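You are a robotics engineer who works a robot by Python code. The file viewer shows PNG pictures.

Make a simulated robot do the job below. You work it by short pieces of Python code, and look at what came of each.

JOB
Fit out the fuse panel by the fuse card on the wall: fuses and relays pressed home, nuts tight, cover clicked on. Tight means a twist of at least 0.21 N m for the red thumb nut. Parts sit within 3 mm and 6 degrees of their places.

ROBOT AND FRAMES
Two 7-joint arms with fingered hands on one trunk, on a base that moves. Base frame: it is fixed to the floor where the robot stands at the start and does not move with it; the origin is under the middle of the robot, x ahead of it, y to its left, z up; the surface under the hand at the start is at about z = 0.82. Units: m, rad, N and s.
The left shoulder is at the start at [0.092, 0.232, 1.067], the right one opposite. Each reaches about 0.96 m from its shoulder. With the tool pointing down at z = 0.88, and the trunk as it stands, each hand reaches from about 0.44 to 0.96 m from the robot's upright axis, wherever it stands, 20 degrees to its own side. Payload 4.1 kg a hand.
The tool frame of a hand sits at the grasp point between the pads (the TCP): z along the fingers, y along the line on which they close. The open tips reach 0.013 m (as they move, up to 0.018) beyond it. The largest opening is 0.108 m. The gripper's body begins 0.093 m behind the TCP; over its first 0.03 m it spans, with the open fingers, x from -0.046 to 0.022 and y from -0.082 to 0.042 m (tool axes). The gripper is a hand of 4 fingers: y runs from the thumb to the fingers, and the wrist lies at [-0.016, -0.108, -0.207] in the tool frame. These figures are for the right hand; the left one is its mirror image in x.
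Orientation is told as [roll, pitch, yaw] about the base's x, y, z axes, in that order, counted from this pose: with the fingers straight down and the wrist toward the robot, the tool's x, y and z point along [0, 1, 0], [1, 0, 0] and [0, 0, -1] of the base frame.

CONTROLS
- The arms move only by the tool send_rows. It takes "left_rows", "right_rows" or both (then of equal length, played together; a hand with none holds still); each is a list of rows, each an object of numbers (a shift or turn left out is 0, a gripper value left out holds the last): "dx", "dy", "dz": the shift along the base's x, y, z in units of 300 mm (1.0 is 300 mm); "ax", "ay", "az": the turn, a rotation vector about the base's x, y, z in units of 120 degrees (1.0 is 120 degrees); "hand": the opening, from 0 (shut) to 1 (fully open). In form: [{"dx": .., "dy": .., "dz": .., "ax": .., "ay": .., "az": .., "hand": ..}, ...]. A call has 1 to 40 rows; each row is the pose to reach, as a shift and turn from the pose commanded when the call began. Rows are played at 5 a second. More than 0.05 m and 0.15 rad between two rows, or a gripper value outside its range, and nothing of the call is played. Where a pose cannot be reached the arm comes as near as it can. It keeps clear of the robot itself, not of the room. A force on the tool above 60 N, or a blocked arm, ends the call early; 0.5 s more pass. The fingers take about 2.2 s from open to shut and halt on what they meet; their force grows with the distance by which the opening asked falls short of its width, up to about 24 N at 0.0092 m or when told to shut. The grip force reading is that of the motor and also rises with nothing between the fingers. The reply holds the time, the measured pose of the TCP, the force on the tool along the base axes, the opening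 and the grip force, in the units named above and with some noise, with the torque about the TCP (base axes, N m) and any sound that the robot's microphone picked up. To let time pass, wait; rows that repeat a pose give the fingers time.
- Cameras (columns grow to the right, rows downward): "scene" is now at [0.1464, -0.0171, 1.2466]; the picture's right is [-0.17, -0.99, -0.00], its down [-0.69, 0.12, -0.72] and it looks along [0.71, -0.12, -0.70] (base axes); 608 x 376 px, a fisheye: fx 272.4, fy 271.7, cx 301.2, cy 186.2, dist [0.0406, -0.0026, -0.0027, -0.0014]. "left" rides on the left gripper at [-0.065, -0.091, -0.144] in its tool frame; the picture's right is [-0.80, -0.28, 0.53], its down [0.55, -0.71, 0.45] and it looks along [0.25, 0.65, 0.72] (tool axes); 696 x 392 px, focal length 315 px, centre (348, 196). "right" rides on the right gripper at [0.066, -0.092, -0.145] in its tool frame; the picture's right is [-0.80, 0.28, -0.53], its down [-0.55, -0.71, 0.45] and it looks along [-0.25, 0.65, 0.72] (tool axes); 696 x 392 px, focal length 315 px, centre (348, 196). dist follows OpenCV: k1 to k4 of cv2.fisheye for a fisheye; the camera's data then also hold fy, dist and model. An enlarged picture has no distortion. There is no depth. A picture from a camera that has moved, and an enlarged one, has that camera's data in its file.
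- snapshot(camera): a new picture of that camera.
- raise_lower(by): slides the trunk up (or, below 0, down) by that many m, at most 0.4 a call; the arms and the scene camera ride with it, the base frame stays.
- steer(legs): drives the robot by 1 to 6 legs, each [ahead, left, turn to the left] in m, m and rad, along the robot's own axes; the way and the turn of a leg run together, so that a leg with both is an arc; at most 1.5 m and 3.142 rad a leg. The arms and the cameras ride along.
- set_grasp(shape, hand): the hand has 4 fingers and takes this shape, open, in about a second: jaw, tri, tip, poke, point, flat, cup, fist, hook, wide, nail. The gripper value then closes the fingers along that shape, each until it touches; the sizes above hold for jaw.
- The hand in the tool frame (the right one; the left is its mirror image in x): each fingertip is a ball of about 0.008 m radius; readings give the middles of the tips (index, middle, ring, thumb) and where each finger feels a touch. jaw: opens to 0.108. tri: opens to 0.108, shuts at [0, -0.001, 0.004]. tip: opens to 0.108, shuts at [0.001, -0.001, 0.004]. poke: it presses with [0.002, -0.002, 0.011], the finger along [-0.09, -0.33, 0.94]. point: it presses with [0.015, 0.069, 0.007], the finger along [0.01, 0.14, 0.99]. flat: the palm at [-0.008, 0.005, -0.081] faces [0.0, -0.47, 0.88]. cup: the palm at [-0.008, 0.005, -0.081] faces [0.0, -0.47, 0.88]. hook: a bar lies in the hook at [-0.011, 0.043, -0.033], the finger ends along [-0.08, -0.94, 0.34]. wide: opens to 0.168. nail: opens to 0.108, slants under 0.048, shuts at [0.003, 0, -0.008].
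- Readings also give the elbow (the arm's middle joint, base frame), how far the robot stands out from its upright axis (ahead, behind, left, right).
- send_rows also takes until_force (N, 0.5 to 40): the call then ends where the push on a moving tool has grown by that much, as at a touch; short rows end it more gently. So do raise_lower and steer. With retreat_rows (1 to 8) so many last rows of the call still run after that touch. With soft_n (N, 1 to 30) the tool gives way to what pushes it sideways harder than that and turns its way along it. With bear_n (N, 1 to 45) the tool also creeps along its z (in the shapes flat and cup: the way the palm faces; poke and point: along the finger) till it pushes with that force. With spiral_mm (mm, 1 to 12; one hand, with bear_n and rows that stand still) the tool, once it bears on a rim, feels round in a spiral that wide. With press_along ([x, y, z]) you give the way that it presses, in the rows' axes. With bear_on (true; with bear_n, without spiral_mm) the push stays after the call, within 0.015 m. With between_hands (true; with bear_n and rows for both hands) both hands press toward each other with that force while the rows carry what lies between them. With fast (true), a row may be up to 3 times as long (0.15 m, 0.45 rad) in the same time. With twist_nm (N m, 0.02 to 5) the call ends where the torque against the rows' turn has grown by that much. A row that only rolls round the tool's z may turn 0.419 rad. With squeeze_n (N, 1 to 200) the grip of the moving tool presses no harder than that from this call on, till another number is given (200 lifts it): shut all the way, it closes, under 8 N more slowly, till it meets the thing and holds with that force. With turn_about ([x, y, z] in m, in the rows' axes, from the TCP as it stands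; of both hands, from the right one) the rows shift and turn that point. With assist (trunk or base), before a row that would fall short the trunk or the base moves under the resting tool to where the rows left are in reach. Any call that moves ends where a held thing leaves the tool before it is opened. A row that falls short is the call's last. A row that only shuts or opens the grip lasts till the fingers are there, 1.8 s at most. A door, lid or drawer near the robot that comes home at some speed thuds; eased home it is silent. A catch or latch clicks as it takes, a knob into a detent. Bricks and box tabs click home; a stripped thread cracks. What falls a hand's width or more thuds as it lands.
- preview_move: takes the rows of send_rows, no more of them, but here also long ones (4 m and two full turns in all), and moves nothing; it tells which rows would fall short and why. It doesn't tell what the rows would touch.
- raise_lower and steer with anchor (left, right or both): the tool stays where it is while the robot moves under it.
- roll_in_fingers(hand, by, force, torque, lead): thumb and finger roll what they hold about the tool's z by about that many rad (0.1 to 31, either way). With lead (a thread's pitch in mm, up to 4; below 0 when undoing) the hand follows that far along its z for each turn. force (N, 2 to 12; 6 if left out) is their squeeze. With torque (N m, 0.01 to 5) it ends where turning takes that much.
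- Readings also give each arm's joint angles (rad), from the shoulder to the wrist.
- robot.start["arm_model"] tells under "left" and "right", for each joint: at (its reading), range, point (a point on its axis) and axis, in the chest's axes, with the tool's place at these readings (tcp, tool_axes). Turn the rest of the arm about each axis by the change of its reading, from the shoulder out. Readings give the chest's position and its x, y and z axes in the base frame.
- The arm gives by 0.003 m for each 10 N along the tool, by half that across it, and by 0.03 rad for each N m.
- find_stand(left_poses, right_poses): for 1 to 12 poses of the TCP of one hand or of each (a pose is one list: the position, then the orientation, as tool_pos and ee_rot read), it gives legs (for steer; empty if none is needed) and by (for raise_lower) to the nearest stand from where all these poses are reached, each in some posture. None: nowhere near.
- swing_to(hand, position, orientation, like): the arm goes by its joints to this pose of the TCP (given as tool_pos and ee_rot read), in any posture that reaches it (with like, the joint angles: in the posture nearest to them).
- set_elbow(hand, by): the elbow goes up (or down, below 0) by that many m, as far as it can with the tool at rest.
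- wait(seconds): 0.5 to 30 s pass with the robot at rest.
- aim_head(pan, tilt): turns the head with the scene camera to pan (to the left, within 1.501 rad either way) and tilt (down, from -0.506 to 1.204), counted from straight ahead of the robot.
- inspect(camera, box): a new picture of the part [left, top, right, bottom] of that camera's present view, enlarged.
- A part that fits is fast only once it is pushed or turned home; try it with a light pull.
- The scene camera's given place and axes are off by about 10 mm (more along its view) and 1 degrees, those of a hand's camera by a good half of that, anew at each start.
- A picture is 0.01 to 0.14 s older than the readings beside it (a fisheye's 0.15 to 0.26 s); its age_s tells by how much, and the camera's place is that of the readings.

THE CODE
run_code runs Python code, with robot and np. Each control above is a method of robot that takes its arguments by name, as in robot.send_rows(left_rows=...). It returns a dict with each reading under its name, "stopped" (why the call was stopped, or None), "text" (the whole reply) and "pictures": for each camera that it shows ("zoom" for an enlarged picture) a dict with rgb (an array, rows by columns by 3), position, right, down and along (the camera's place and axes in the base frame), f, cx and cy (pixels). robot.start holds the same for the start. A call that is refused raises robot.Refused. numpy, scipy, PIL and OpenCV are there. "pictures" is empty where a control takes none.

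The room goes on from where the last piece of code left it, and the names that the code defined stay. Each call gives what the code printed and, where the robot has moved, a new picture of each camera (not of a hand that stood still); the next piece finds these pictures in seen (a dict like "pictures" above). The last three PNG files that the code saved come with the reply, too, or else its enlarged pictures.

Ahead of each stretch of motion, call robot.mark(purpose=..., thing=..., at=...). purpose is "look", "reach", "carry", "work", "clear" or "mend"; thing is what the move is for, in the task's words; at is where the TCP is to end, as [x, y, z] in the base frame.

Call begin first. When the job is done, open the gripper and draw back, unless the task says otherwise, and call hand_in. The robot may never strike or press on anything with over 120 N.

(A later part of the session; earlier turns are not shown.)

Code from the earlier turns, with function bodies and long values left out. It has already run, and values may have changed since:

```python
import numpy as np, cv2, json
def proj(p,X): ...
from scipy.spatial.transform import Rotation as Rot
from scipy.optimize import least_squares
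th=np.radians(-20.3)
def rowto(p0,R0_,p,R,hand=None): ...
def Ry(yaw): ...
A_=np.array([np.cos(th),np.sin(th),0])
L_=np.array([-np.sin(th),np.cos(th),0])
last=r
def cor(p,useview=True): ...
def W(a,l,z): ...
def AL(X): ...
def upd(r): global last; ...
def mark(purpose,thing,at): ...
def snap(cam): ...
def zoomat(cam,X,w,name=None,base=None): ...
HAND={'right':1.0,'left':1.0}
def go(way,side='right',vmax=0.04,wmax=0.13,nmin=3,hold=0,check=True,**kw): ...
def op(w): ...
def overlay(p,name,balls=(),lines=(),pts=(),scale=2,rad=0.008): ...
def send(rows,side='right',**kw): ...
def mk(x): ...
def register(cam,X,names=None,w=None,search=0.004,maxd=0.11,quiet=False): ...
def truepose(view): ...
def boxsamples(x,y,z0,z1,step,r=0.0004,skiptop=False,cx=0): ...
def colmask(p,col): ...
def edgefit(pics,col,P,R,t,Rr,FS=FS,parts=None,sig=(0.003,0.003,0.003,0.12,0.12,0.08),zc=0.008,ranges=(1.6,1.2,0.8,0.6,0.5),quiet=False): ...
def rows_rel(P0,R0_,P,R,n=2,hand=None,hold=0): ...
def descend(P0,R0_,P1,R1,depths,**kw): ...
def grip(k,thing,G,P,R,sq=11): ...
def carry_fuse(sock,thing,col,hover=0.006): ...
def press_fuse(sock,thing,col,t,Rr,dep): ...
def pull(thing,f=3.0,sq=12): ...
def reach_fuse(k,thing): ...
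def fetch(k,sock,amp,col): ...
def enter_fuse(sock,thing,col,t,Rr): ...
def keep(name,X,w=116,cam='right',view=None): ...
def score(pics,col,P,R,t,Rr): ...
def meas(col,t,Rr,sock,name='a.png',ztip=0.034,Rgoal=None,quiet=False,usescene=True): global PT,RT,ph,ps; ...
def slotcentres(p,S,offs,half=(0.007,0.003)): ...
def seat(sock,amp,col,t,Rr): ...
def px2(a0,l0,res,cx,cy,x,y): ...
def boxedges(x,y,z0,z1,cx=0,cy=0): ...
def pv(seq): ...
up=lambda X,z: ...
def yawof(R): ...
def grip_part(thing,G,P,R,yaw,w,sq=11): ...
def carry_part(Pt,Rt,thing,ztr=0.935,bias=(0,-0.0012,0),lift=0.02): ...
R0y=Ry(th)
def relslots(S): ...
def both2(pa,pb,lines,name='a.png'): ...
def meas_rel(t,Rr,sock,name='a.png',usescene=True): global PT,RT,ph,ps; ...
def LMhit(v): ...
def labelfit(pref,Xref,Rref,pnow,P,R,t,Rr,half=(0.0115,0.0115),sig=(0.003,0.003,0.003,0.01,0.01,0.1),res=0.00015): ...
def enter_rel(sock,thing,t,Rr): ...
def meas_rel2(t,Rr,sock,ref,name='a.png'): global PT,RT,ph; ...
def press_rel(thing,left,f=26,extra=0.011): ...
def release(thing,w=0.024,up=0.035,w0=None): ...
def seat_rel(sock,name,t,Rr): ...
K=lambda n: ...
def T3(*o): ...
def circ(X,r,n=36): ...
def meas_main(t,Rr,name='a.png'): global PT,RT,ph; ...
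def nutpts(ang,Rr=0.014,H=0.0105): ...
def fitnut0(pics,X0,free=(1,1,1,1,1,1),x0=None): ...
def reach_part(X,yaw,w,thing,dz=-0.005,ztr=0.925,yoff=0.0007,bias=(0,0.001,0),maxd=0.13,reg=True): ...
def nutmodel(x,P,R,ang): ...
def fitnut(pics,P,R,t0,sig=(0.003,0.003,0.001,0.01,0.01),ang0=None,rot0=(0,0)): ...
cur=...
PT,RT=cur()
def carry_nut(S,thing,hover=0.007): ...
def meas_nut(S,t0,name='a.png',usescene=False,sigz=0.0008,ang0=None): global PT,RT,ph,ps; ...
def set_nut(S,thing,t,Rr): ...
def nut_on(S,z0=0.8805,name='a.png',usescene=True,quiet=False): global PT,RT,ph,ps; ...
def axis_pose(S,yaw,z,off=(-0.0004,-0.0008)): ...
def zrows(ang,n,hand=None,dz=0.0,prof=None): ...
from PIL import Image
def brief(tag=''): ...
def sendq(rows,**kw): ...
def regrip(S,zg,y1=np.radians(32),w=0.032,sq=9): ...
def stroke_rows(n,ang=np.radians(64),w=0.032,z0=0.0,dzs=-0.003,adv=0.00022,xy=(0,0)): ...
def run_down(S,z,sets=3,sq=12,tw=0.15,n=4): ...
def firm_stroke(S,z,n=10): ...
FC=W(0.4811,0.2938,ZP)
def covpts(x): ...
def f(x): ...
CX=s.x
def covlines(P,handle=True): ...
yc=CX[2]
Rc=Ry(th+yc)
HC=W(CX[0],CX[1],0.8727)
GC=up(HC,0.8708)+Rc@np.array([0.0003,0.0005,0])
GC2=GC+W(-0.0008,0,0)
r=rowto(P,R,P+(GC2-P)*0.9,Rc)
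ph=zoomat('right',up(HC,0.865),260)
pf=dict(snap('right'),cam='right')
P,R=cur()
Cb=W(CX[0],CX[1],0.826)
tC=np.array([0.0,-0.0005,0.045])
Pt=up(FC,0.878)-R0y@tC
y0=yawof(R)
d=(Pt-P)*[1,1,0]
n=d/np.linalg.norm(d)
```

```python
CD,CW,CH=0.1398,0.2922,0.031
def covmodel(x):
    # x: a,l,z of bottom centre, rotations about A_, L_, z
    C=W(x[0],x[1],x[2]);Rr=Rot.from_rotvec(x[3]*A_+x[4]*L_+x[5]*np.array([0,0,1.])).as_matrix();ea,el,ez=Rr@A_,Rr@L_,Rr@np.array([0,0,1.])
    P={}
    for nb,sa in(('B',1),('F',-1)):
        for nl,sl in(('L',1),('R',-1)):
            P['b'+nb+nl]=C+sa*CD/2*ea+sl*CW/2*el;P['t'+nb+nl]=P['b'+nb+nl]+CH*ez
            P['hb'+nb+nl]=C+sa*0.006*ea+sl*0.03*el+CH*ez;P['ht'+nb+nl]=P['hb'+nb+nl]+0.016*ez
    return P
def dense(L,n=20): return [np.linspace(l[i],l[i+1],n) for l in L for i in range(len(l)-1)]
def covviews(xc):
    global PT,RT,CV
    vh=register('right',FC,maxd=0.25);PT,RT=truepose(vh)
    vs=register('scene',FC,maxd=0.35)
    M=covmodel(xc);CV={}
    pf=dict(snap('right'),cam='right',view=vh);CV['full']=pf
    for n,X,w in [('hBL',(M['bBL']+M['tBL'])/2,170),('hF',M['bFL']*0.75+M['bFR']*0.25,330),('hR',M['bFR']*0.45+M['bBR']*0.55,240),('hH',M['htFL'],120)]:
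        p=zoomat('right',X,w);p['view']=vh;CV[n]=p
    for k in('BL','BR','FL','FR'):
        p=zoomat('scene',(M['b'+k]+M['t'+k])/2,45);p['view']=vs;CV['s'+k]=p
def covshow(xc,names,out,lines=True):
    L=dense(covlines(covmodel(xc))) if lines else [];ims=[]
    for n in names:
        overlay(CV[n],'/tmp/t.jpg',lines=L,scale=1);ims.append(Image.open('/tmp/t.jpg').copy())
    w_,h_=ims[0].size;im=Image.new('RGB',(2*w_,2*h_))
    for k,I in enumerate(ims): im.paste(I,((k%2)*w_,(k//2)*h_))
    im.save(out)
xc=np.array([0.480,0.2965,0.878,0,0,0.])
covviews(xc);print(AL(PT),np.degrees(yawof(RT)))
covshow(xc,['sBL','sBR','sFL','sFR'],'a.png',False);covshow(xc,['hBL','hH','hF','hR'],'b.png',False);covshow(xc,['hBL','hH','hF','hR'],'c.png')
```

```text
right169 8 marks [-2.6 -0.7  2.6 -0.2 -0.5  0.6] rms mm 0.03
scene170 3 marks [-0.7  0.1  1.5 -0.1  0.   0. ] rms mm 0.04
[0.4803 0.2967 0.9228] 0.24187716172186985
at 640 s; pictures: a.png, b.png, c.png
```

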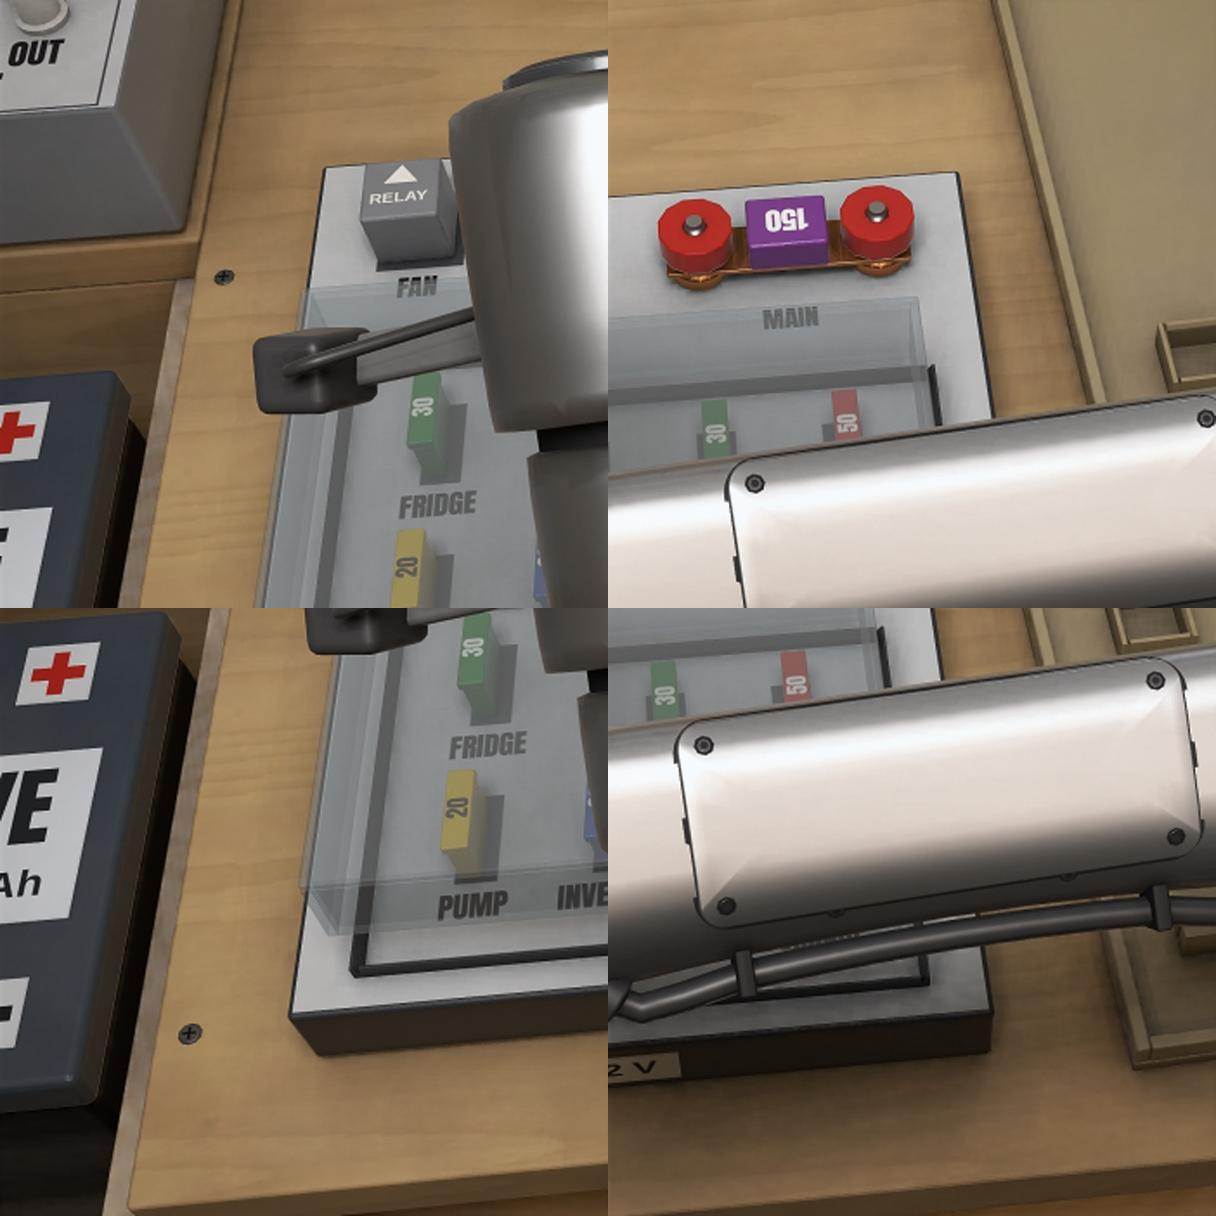

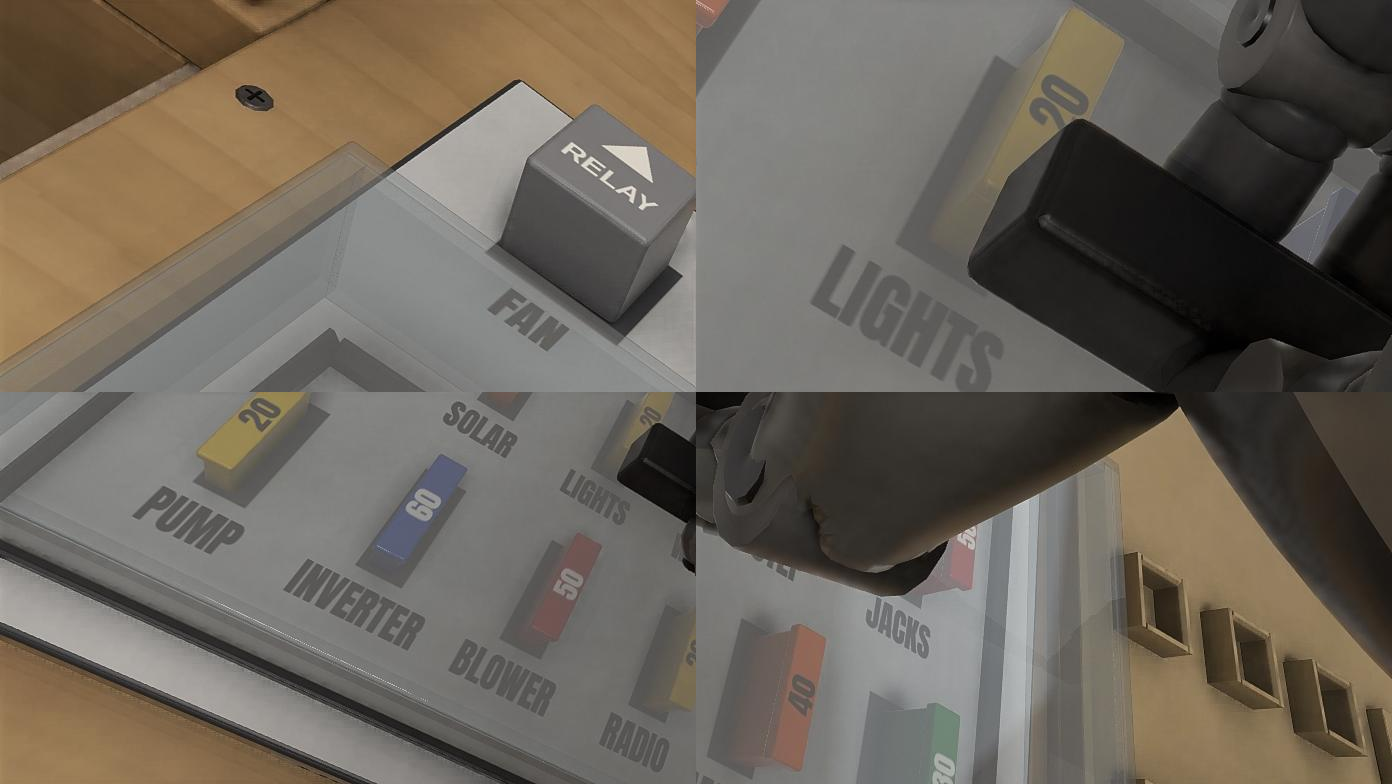

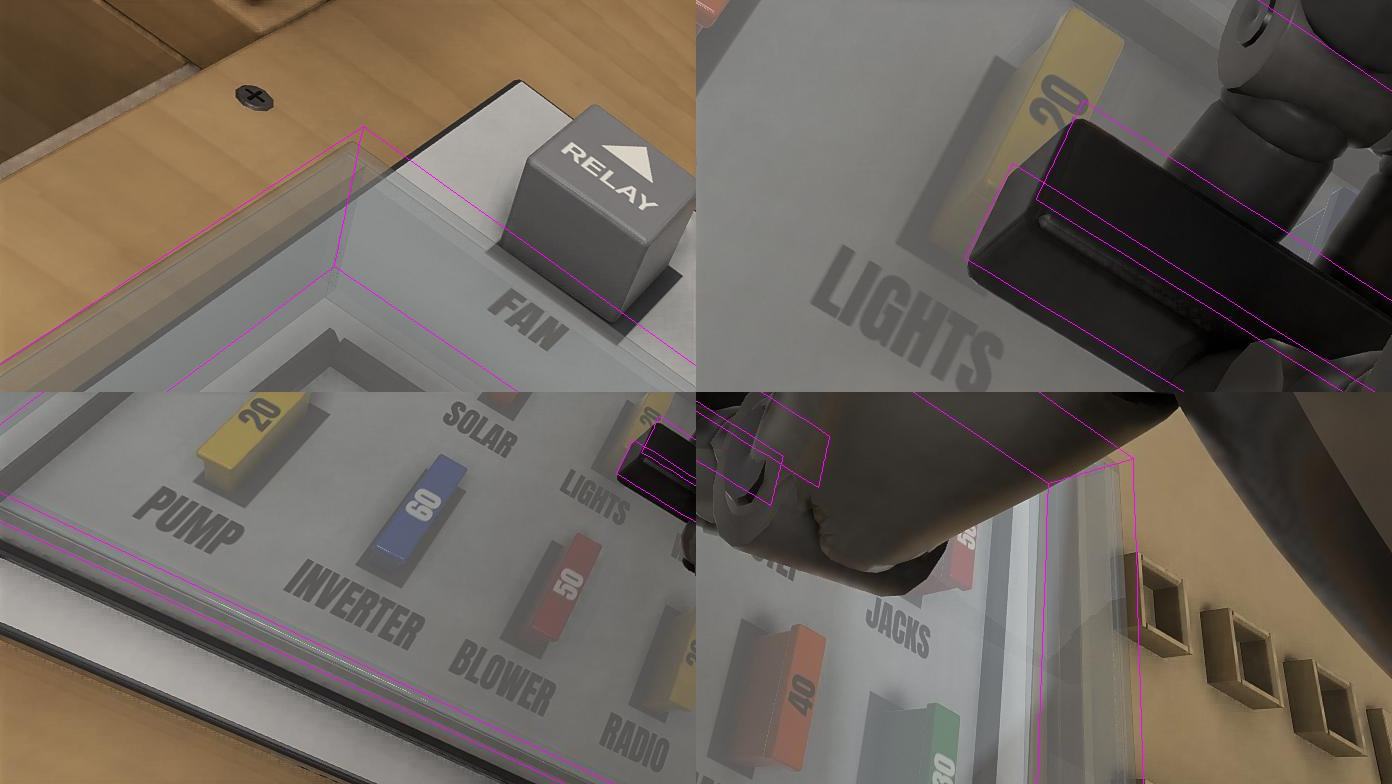

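```python
def covfit(xc,obs,lobs=()):
    def pt(M,k):
        if k[0]=='i':
            c=sum(M['b'+q] for q in('BL','BR','FL','FR'))/4;ea=M['bBL']-M['bFL'];el=M['bBL']-M['bBR'];ea/=np.linalg.norm(ea);el/=np.linalg.norm(el)
            return M['b'+k[1:]]-0.0025*(ea*(1 if k[1]=='B' else -1)+el*(1 if k[2]=='L' else -1))
        return M[k]
    def f(x):
        M=covmodel(x);out=[]
        for n,k,u,v in obs:
            pc=cor(CV[n]);X=pt(M,k);mm=((X-pc['position'])@pc['along'])/pc['f']*1000
            out.append((proj(pc,X)-[u,v])*mm/(0.6 if n[0]=='s' else 0.4))
        for n,k1,k2,u,v in lobs:
            pc=cor(CV[n]);X1,X2=pt(M,k1),pt(M,k2);r=pc['right']*(u-pc['cx'])/pc['f']+pc['down']*(v-pc['cy'])/pc['f']+pc['along']
            nn=np.cross(r,X2-X1);out.append([(X1-pc['position'])@nn/np.linalg.norm(nn)*1000/0.4])
        return np.concatenate(out)
    s=least_squares(f,xc,x_scale=[.001]*3+[.01]*3);x=s.x
    sd=np.sqrt(np.diag(np.linalg.inv(s.jac.T@s.jac)))
    print('centre off mm',np.round((x[:3]-AL(FC))*1000,2),'rot deg',np.round(np.degrees(x[3:]),2),'sd',np.round(sd[:3]*1000,2),np.round(np.degrees(sd[3:]),2),'res',np.round(s.fun,1));return x
xc=covfit(xc,[('sBL','tBL',303,289),('sBR','tBR',309,296),('sFL','tFL',300,279),('sFL','bFL',327,328),('hBL','tBL',352,139),('hBL','iBL',328,298),('hR','tBR',422,68),('hH','htBL',385,114),('hH','hbFL',269,276)],[('hR','tBR','tFR',434,391),('hBL','tBL','tFL',0,364)])
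covshow(xc,['sBL','sBR','sFL','sFR'],'a.png');covshow(xc,['hBL','hH','hF','hR'],'c.png')
```

```text
centre off mm [-2.47  2.74 24.17] rot deg [0.74 1.48 0.43] sd [0.27 0.18 0.29] [0.12 0.23 0.1 ] res [-0.6  0.3  0.9 -0.8  0.3 -0.5  2.4  0.2  0.7 -0.1 -1.2 -1.4 -1.1  1.5 -0.5 -0.1 -1.2 -1.1 -1.5 -0.8]
at 640 s; pictures: a.png, c.png
```

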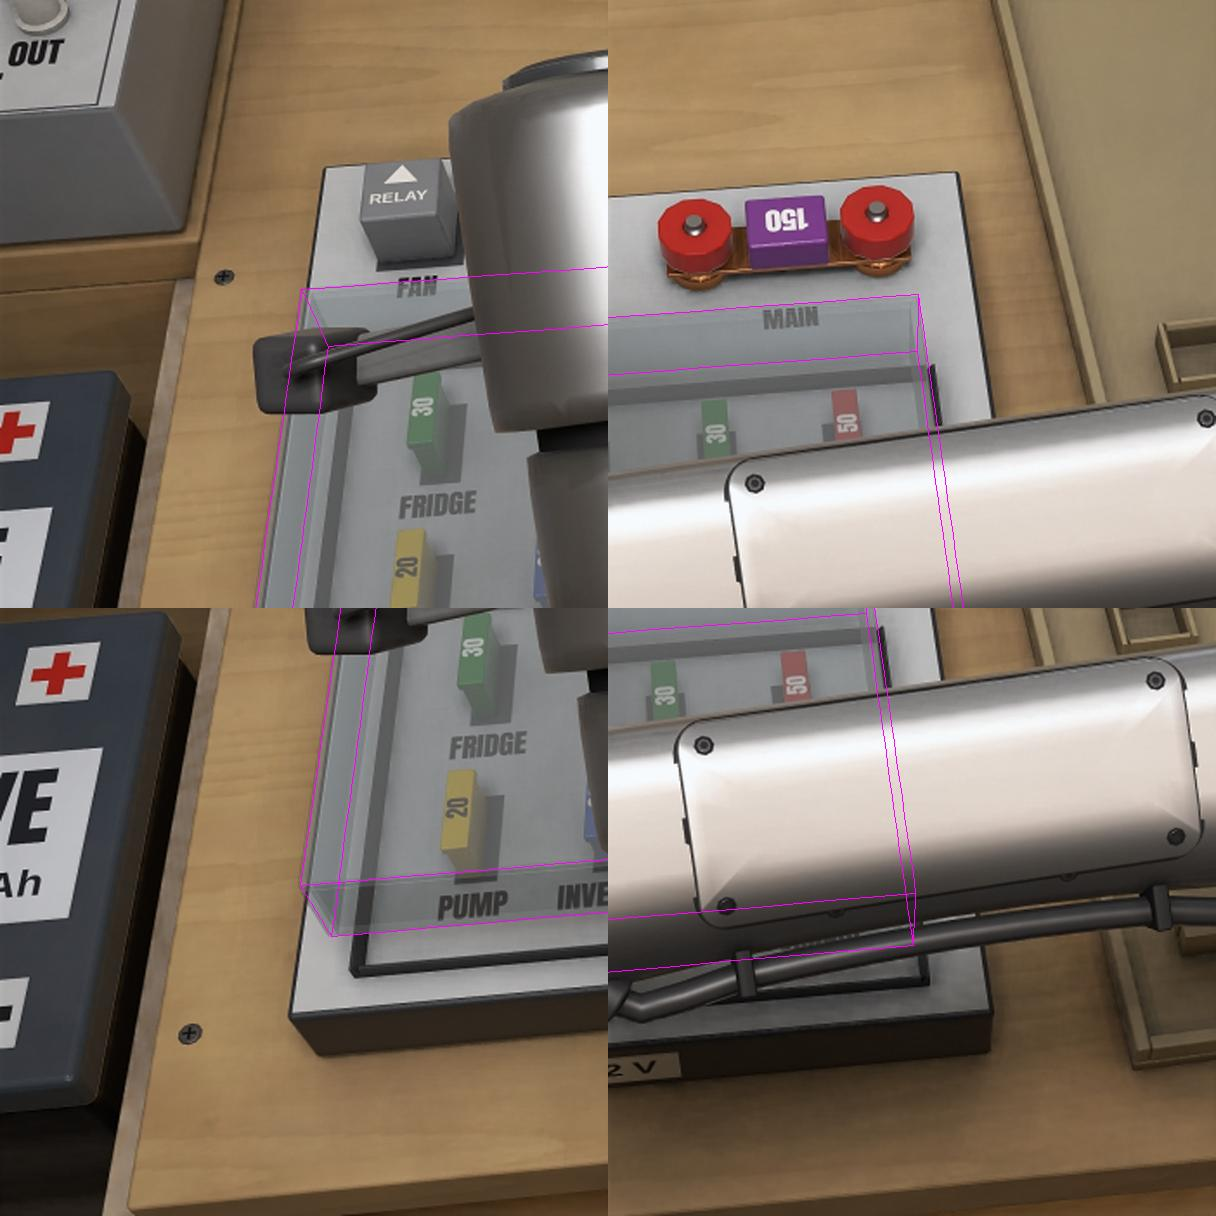

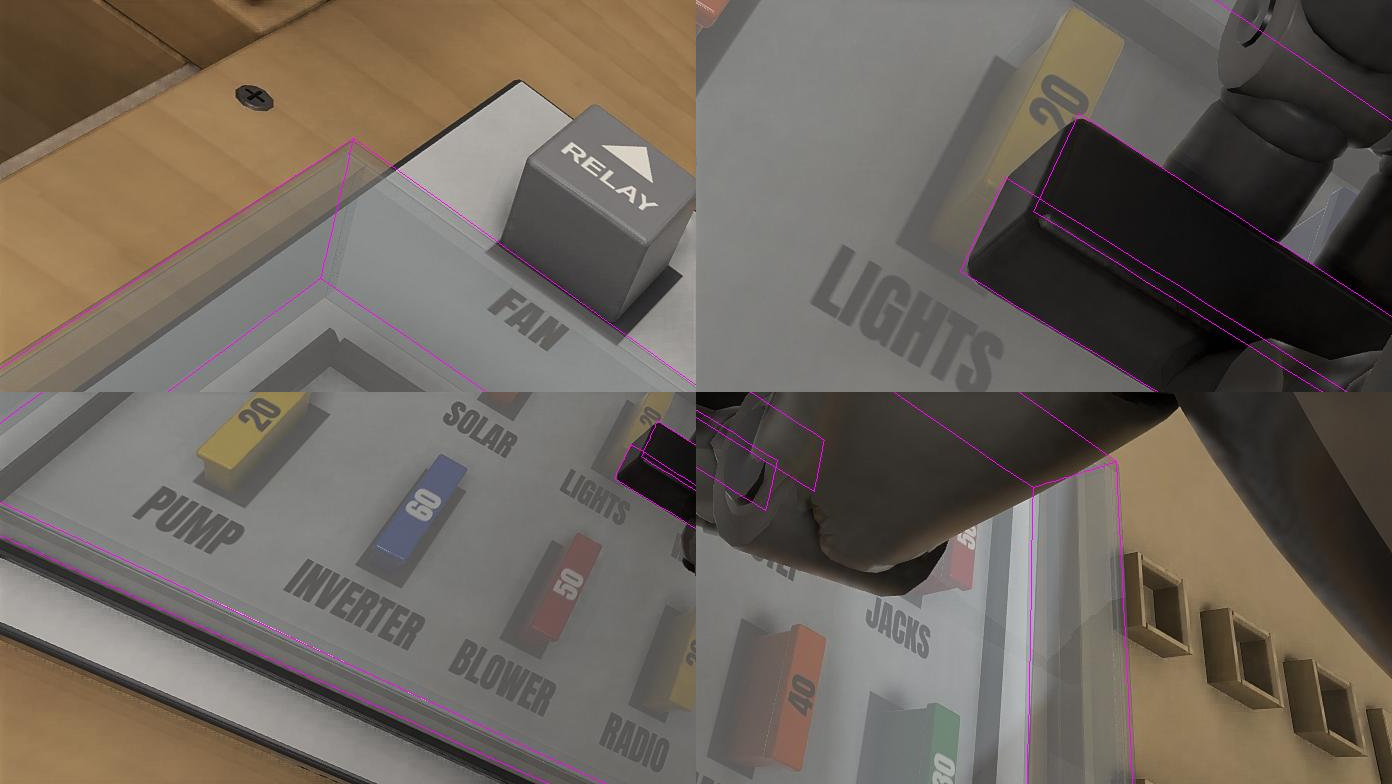

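```python
Rcov=Rot.from_rotvec(xc[3]*A_+xc[4]*L_+xc[5]*np.array([0,0,1.])).as_matrix();Ccov=W(*xc[:3])
dR=Rot.from_rotvec([0,0,np.radians(0.07)]).as_matrix()@Rcov.T
Rt=dR@RT;Pseat=FC+dR@(PT-Ccov);print(AL(Pseat),AL(Pseat-PT)*1000)
TCOV=(RT.T@(Ccov-PT),RT.T@Rcov)
mark('carry','cover',Pseat)
rows=[]
for s,h in [(0.35,0.022),(0.75,0.018),(1,0.014),(1,0.0105),(1,0.008),(1,0.006),(1,0.004),(1,0.002),(1,0.0),(1,-0.002),(1,-0.0035)]:
    r=rowto(PT,RT,Pseat+[0,0,h],Rt)
    rows.append({k:(v if k=='dz' else v*s) for k,v in r.items()})
send(rows,until_force=4)
xc[:3]=AL(FC)+[0,0,0.003];xc[3:]=0
covviews(xc);print(AL(PT),AL(PT+RT@TCOV[0]-FC)*1000)
covshow(xc,['sBL','sBR','sFL','sFR'],'a.png',False);covshow(xc,['hBL','hH','hF','hR'],'b.png',False)
```

```text
[0.4816 0.2945 0.8987] [  1.2681  -2.1419 -24.148 ]
t 643.2 AL [0.4819 0.2942 0.8988] rot [-0.69 -1.26 -0.27] F [0.8, -0.7, -1.1] M [0.03, 0.0, -0.02] w 0.0123 gf 11.9 q [0.85, 0.361, -1.34, 1.803, 0.218, -1.628, 1.649] stop stopped in row 11 (right hand): the force on the tool changed by as much as was asked; the commanded pose now lies on the row's line, as far along as the tool got
   > right_touch: [[0.0087, 0.0064, 0.0036], [-0.0108, 0.0057, 0.0032], -, [-0.0006, -0.0081, 0.0038]]
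   > right joints allow a turn about the tool's z of: [1.396, -1.571]
   > stopped in row 11 (right hand): the force on the tool changed by as much as was asked; the commanded pose now lies on the row's line, as far along as the tool got
right171 8 marks [ 0.8  0.5  2.9 -0.2  0.7  0.3] rms mm 0.04
scene172 3 marks [-0.5  0.2  1.2 -0.  -0.   0. ] rms mm 0.03
[0.4824 0.294  0.8985] [ 0.7236 -0.3378 -0.1356]
at 643 s; pictures: scene, right, a.png, b.png
```

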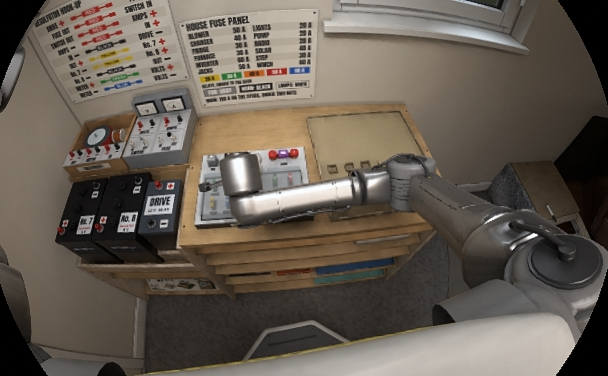

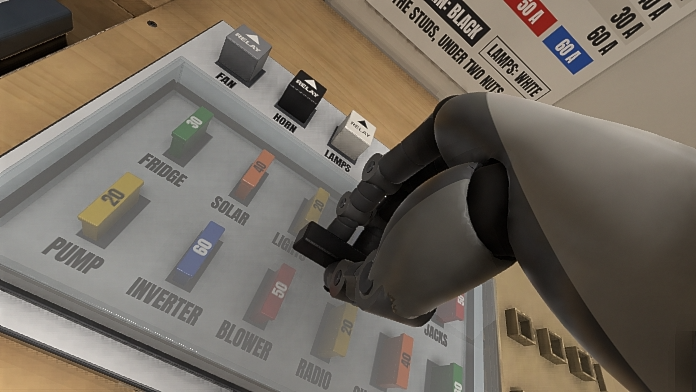

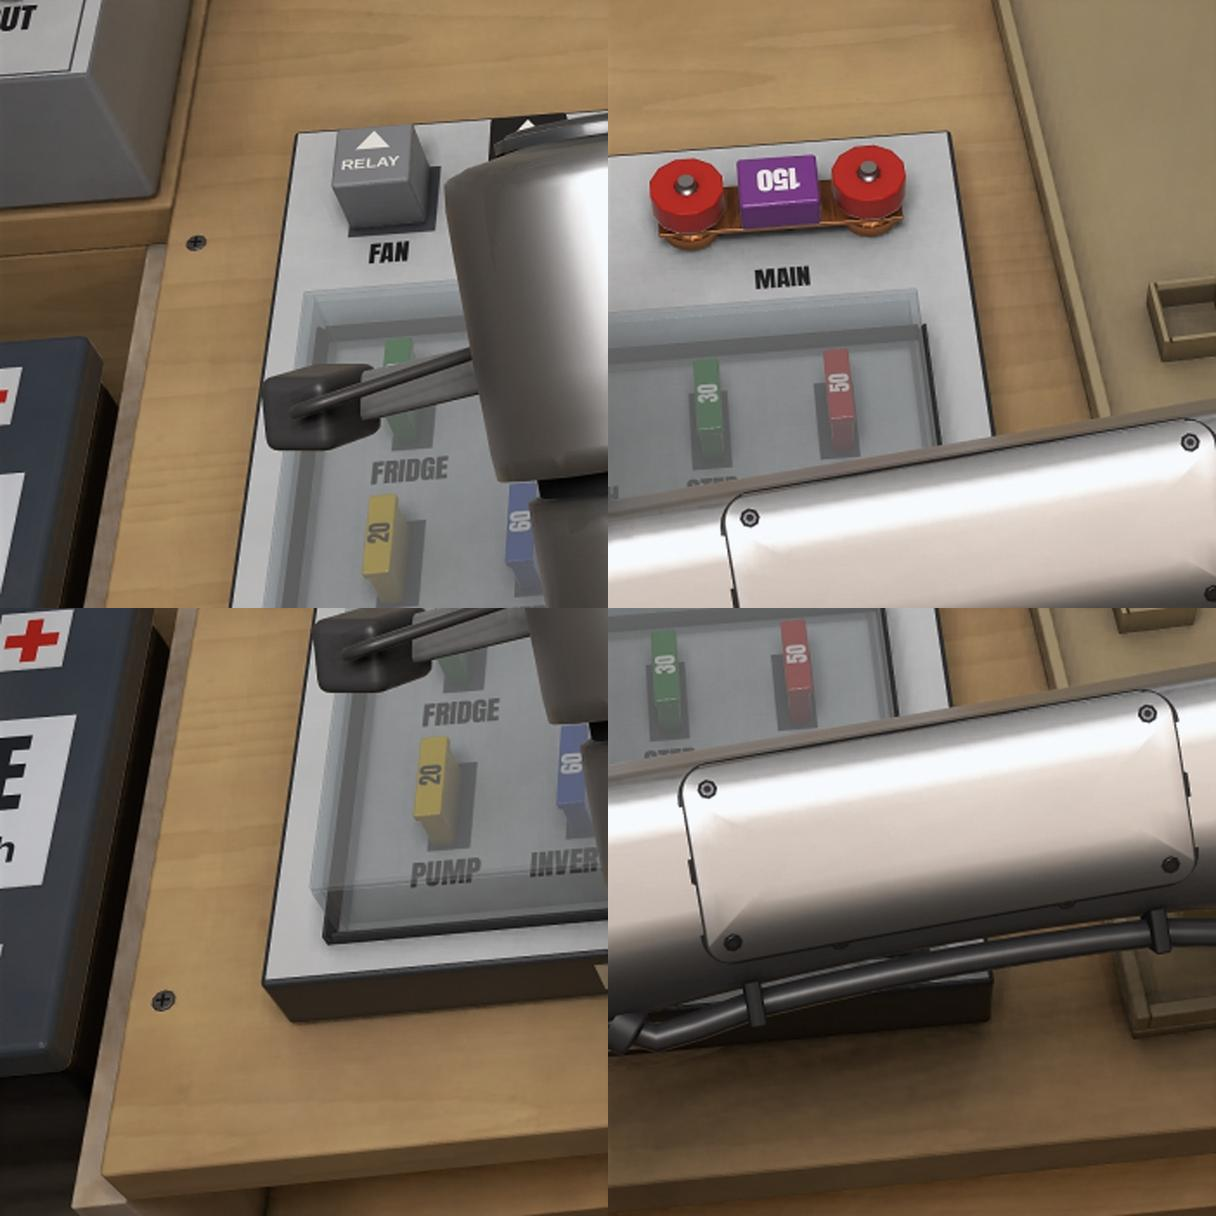

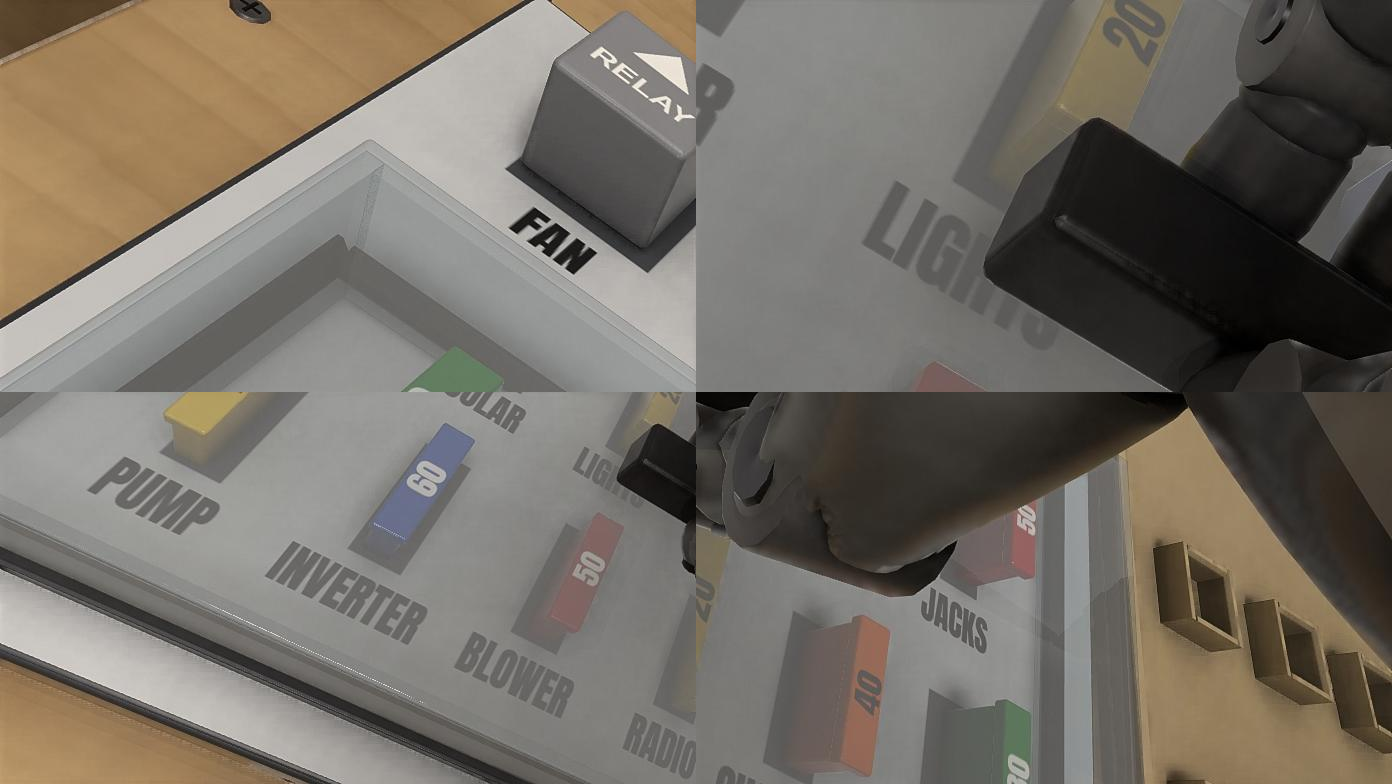

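```python
mark('work','cover',PT-[0,0,0.002])
rows=[dict(dz=-d/0.3,hand=0.0) for d in [0.002,0.004,0.006,0.008,0.010,0.012,0.014]]
send(rows,squeeze_n=16,until_force=24);print([l for l in last['text'].split('\n') if not l.startswith(('left_','right_j','chest','robot','stands','head','trunk'))])
covviews(xc);print(AL(PT),AL(PT+RT@TCOV[0]-FC)*1000)
xs=np.r_[AL(FC),0,0,np.radians(0.07)]
covshow(xs,['sBL','sBR','sFL','sFR'],'a.png');covshow(xs,['hBL','hH','hF','hR'],'b.png')
```

```text
t 645.4 AL [0.481  0.2943 0.8977] rot [-0.34 -1.6  -0.38] F [0.3, -1.1, 1.9] M [0.02, -0.01, 0.03] w 0.0109 gf 16.4 q [0.841, 0.36, -1.337, 1.798, 0.204, -1.621, 1.648] stop stopped in row 7 (right hand): the force on the tool changed by as much as was asked; the commanded pose now lies on the row's line, as far along as the tool got
   > right_touch: [[0.0096, 0.0064, 0.0039], [-0.0098, 0.0055, 0.003], -, [0.0002, -0.0086, 0.0038]]
   > right joints allow a turn about the tool's z of: [1.396, -1.571]
   > heard: snap
   > stopped in row 7 (right hand): the force on the tool changed by as much as was asked; the commanded pose now lies on the row's line, as far along as the tool got
['t: 645.4', 'right_tool_pos: [0.5532, 0.1092, 0.8977]', 'right_ee_rot: [-0.006, -0.028, -0.361]', 'right_ft_force: [0.3, -1.1, 1.9]', 'right_moment: [0.02, -0.01, 0.03]', 'right_gripper_width: 0.0109', 'right_grip_force: 16.4', 'right_shape: tri', 'right_fingertips: [[0.0085, 0.011, 0.0041], [-0.009, 0.0116, 0.0027], [-0.0266, -0.0053, -0.0711], [-0.0001, -0.0131, 0.0033]]', 'right_touch: [[0.0096, 0.0064, 0.0039], [-0.0098, 0.0055, 0.003], -, [0.0002, -0.0086, 0.0038]]', 'right_elbow: [0.2759, -0.1623, 1.0852]', "right joints allow a turn about the tool's z of: [1.396, -1.571]", 'heard: snap', "stopped in row 7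 (right hand): the force on the tool changed by as much as was asked; the commanded pose now lies on the row's line, as far along as the tool got"]
right173 8 marks [ 1.2  1.1  4.6 -0.4  0.7 -0. ] rms mm 0.03
scene174 3 marks [-0.5  0.4  1.5  0.   0.  -0.1] rms mm 0.03
[0.4826 0.2942 0.8971] [ 1.0957  0.0698 -1.5889]
at 645 s; pictures: scene, a.png, b.png
```

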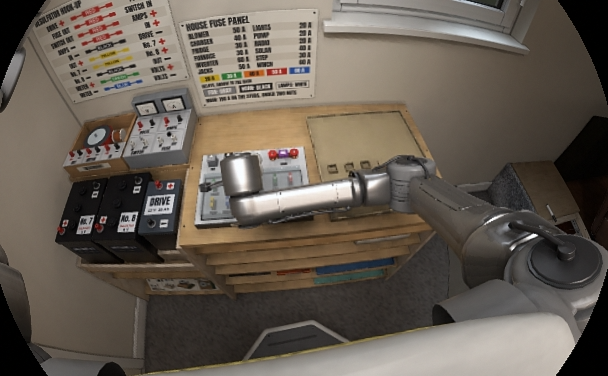

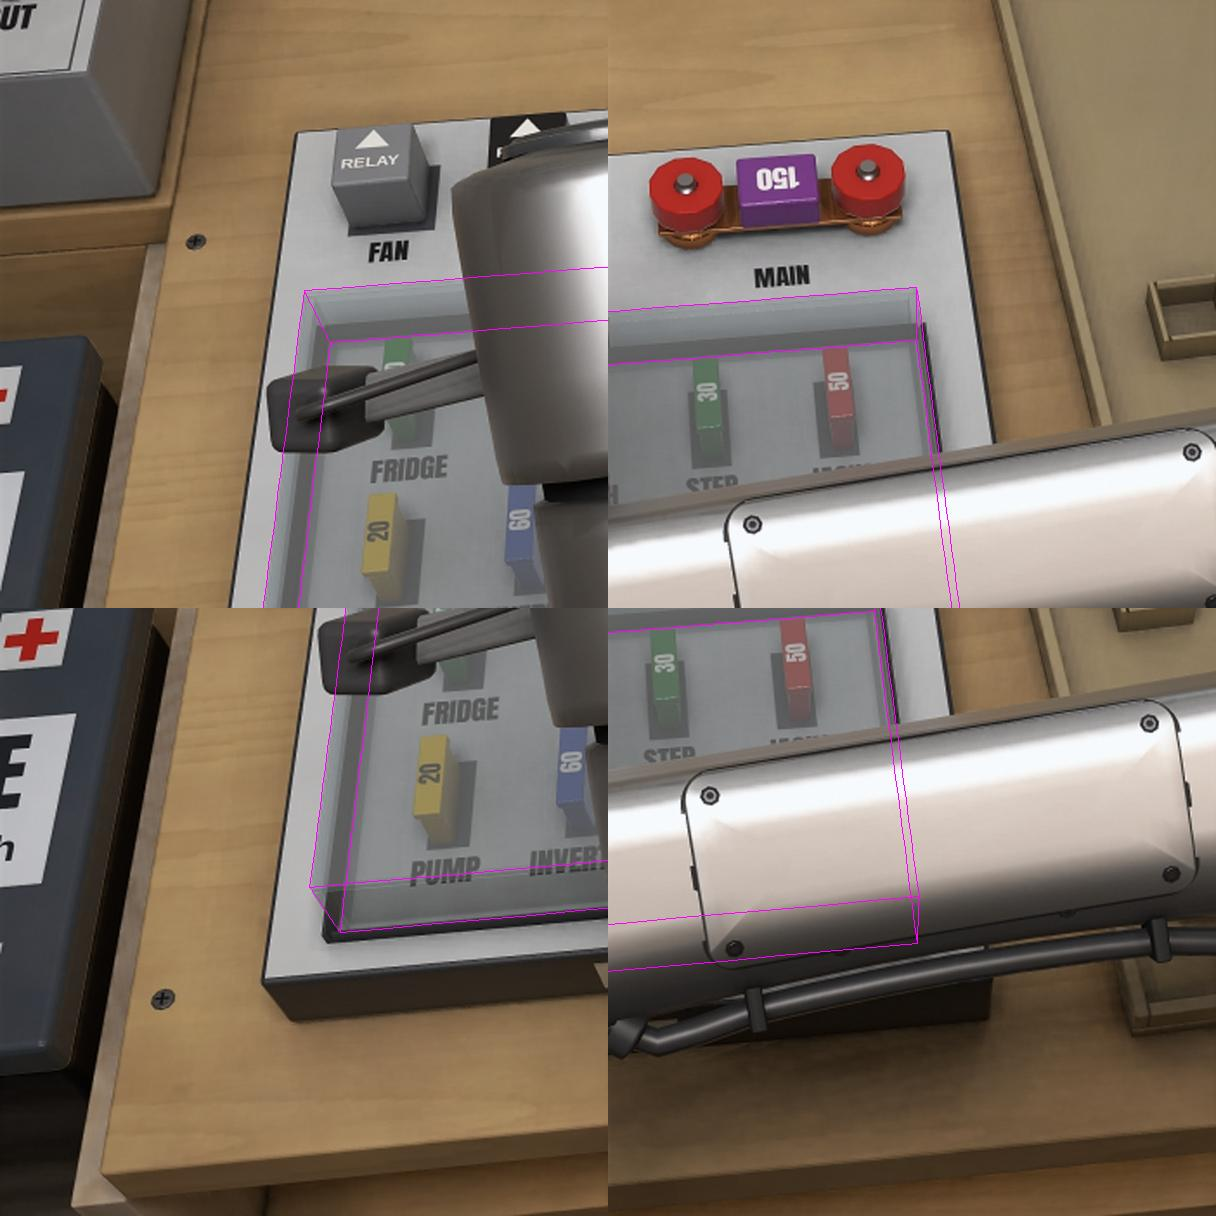

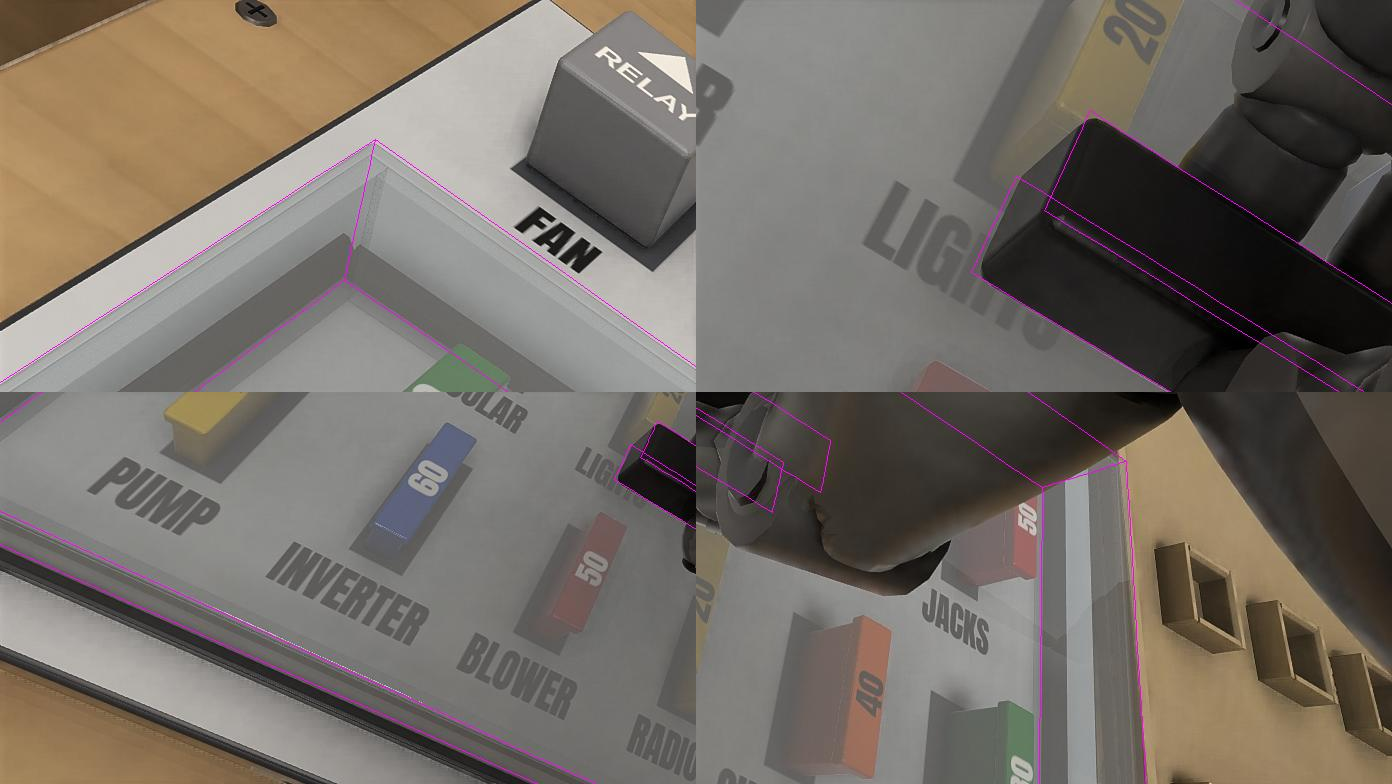

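```python
pull('cover',f=4.5,sq=14)
covviews(xc);print(AL(PT),AL(PT+RT@TCOV[0]-FC)*1000)
covshow(xs,['sBL','sBR','sFL','sFR'],'a.png');covshow(xs,['hBL','hH','hF','hR'],'b.png')
```

```text
t 646.5 AL [0.4813 0.2936 0.8972] rot [-0.97 -1.49 -0.38] F [0.0, -0.3, -5.5] M [-0.03, -0.01, -0.02] w 0.0108 gf 14.1 q [0.843, 0.356, -1.337, 1.801, 0.208, -1.634, 1.642] stop None
   > right_touch: [[0.0098, 0.0066, 0.0038], [-0.0091, 0.0068, 0.0044], -, [0.0012, -0.0062, 0.0039]]
   > right joints allow a turn about the tool's z of: [1.396, -1.571]
right175 8 marks [ 1.   1.3  3.4  0.3  0.5 -0.9] rms mm 0.05
scene176 3 marks [-0.6  0.1  1.4  0.1 -0.  -0.1] rms mm 0.03
[0.482  0.2938 0.898 ] [ 0.3023 -0.746  -0.7134]
at 646 s; pictures: scene, a.png, b.png
```

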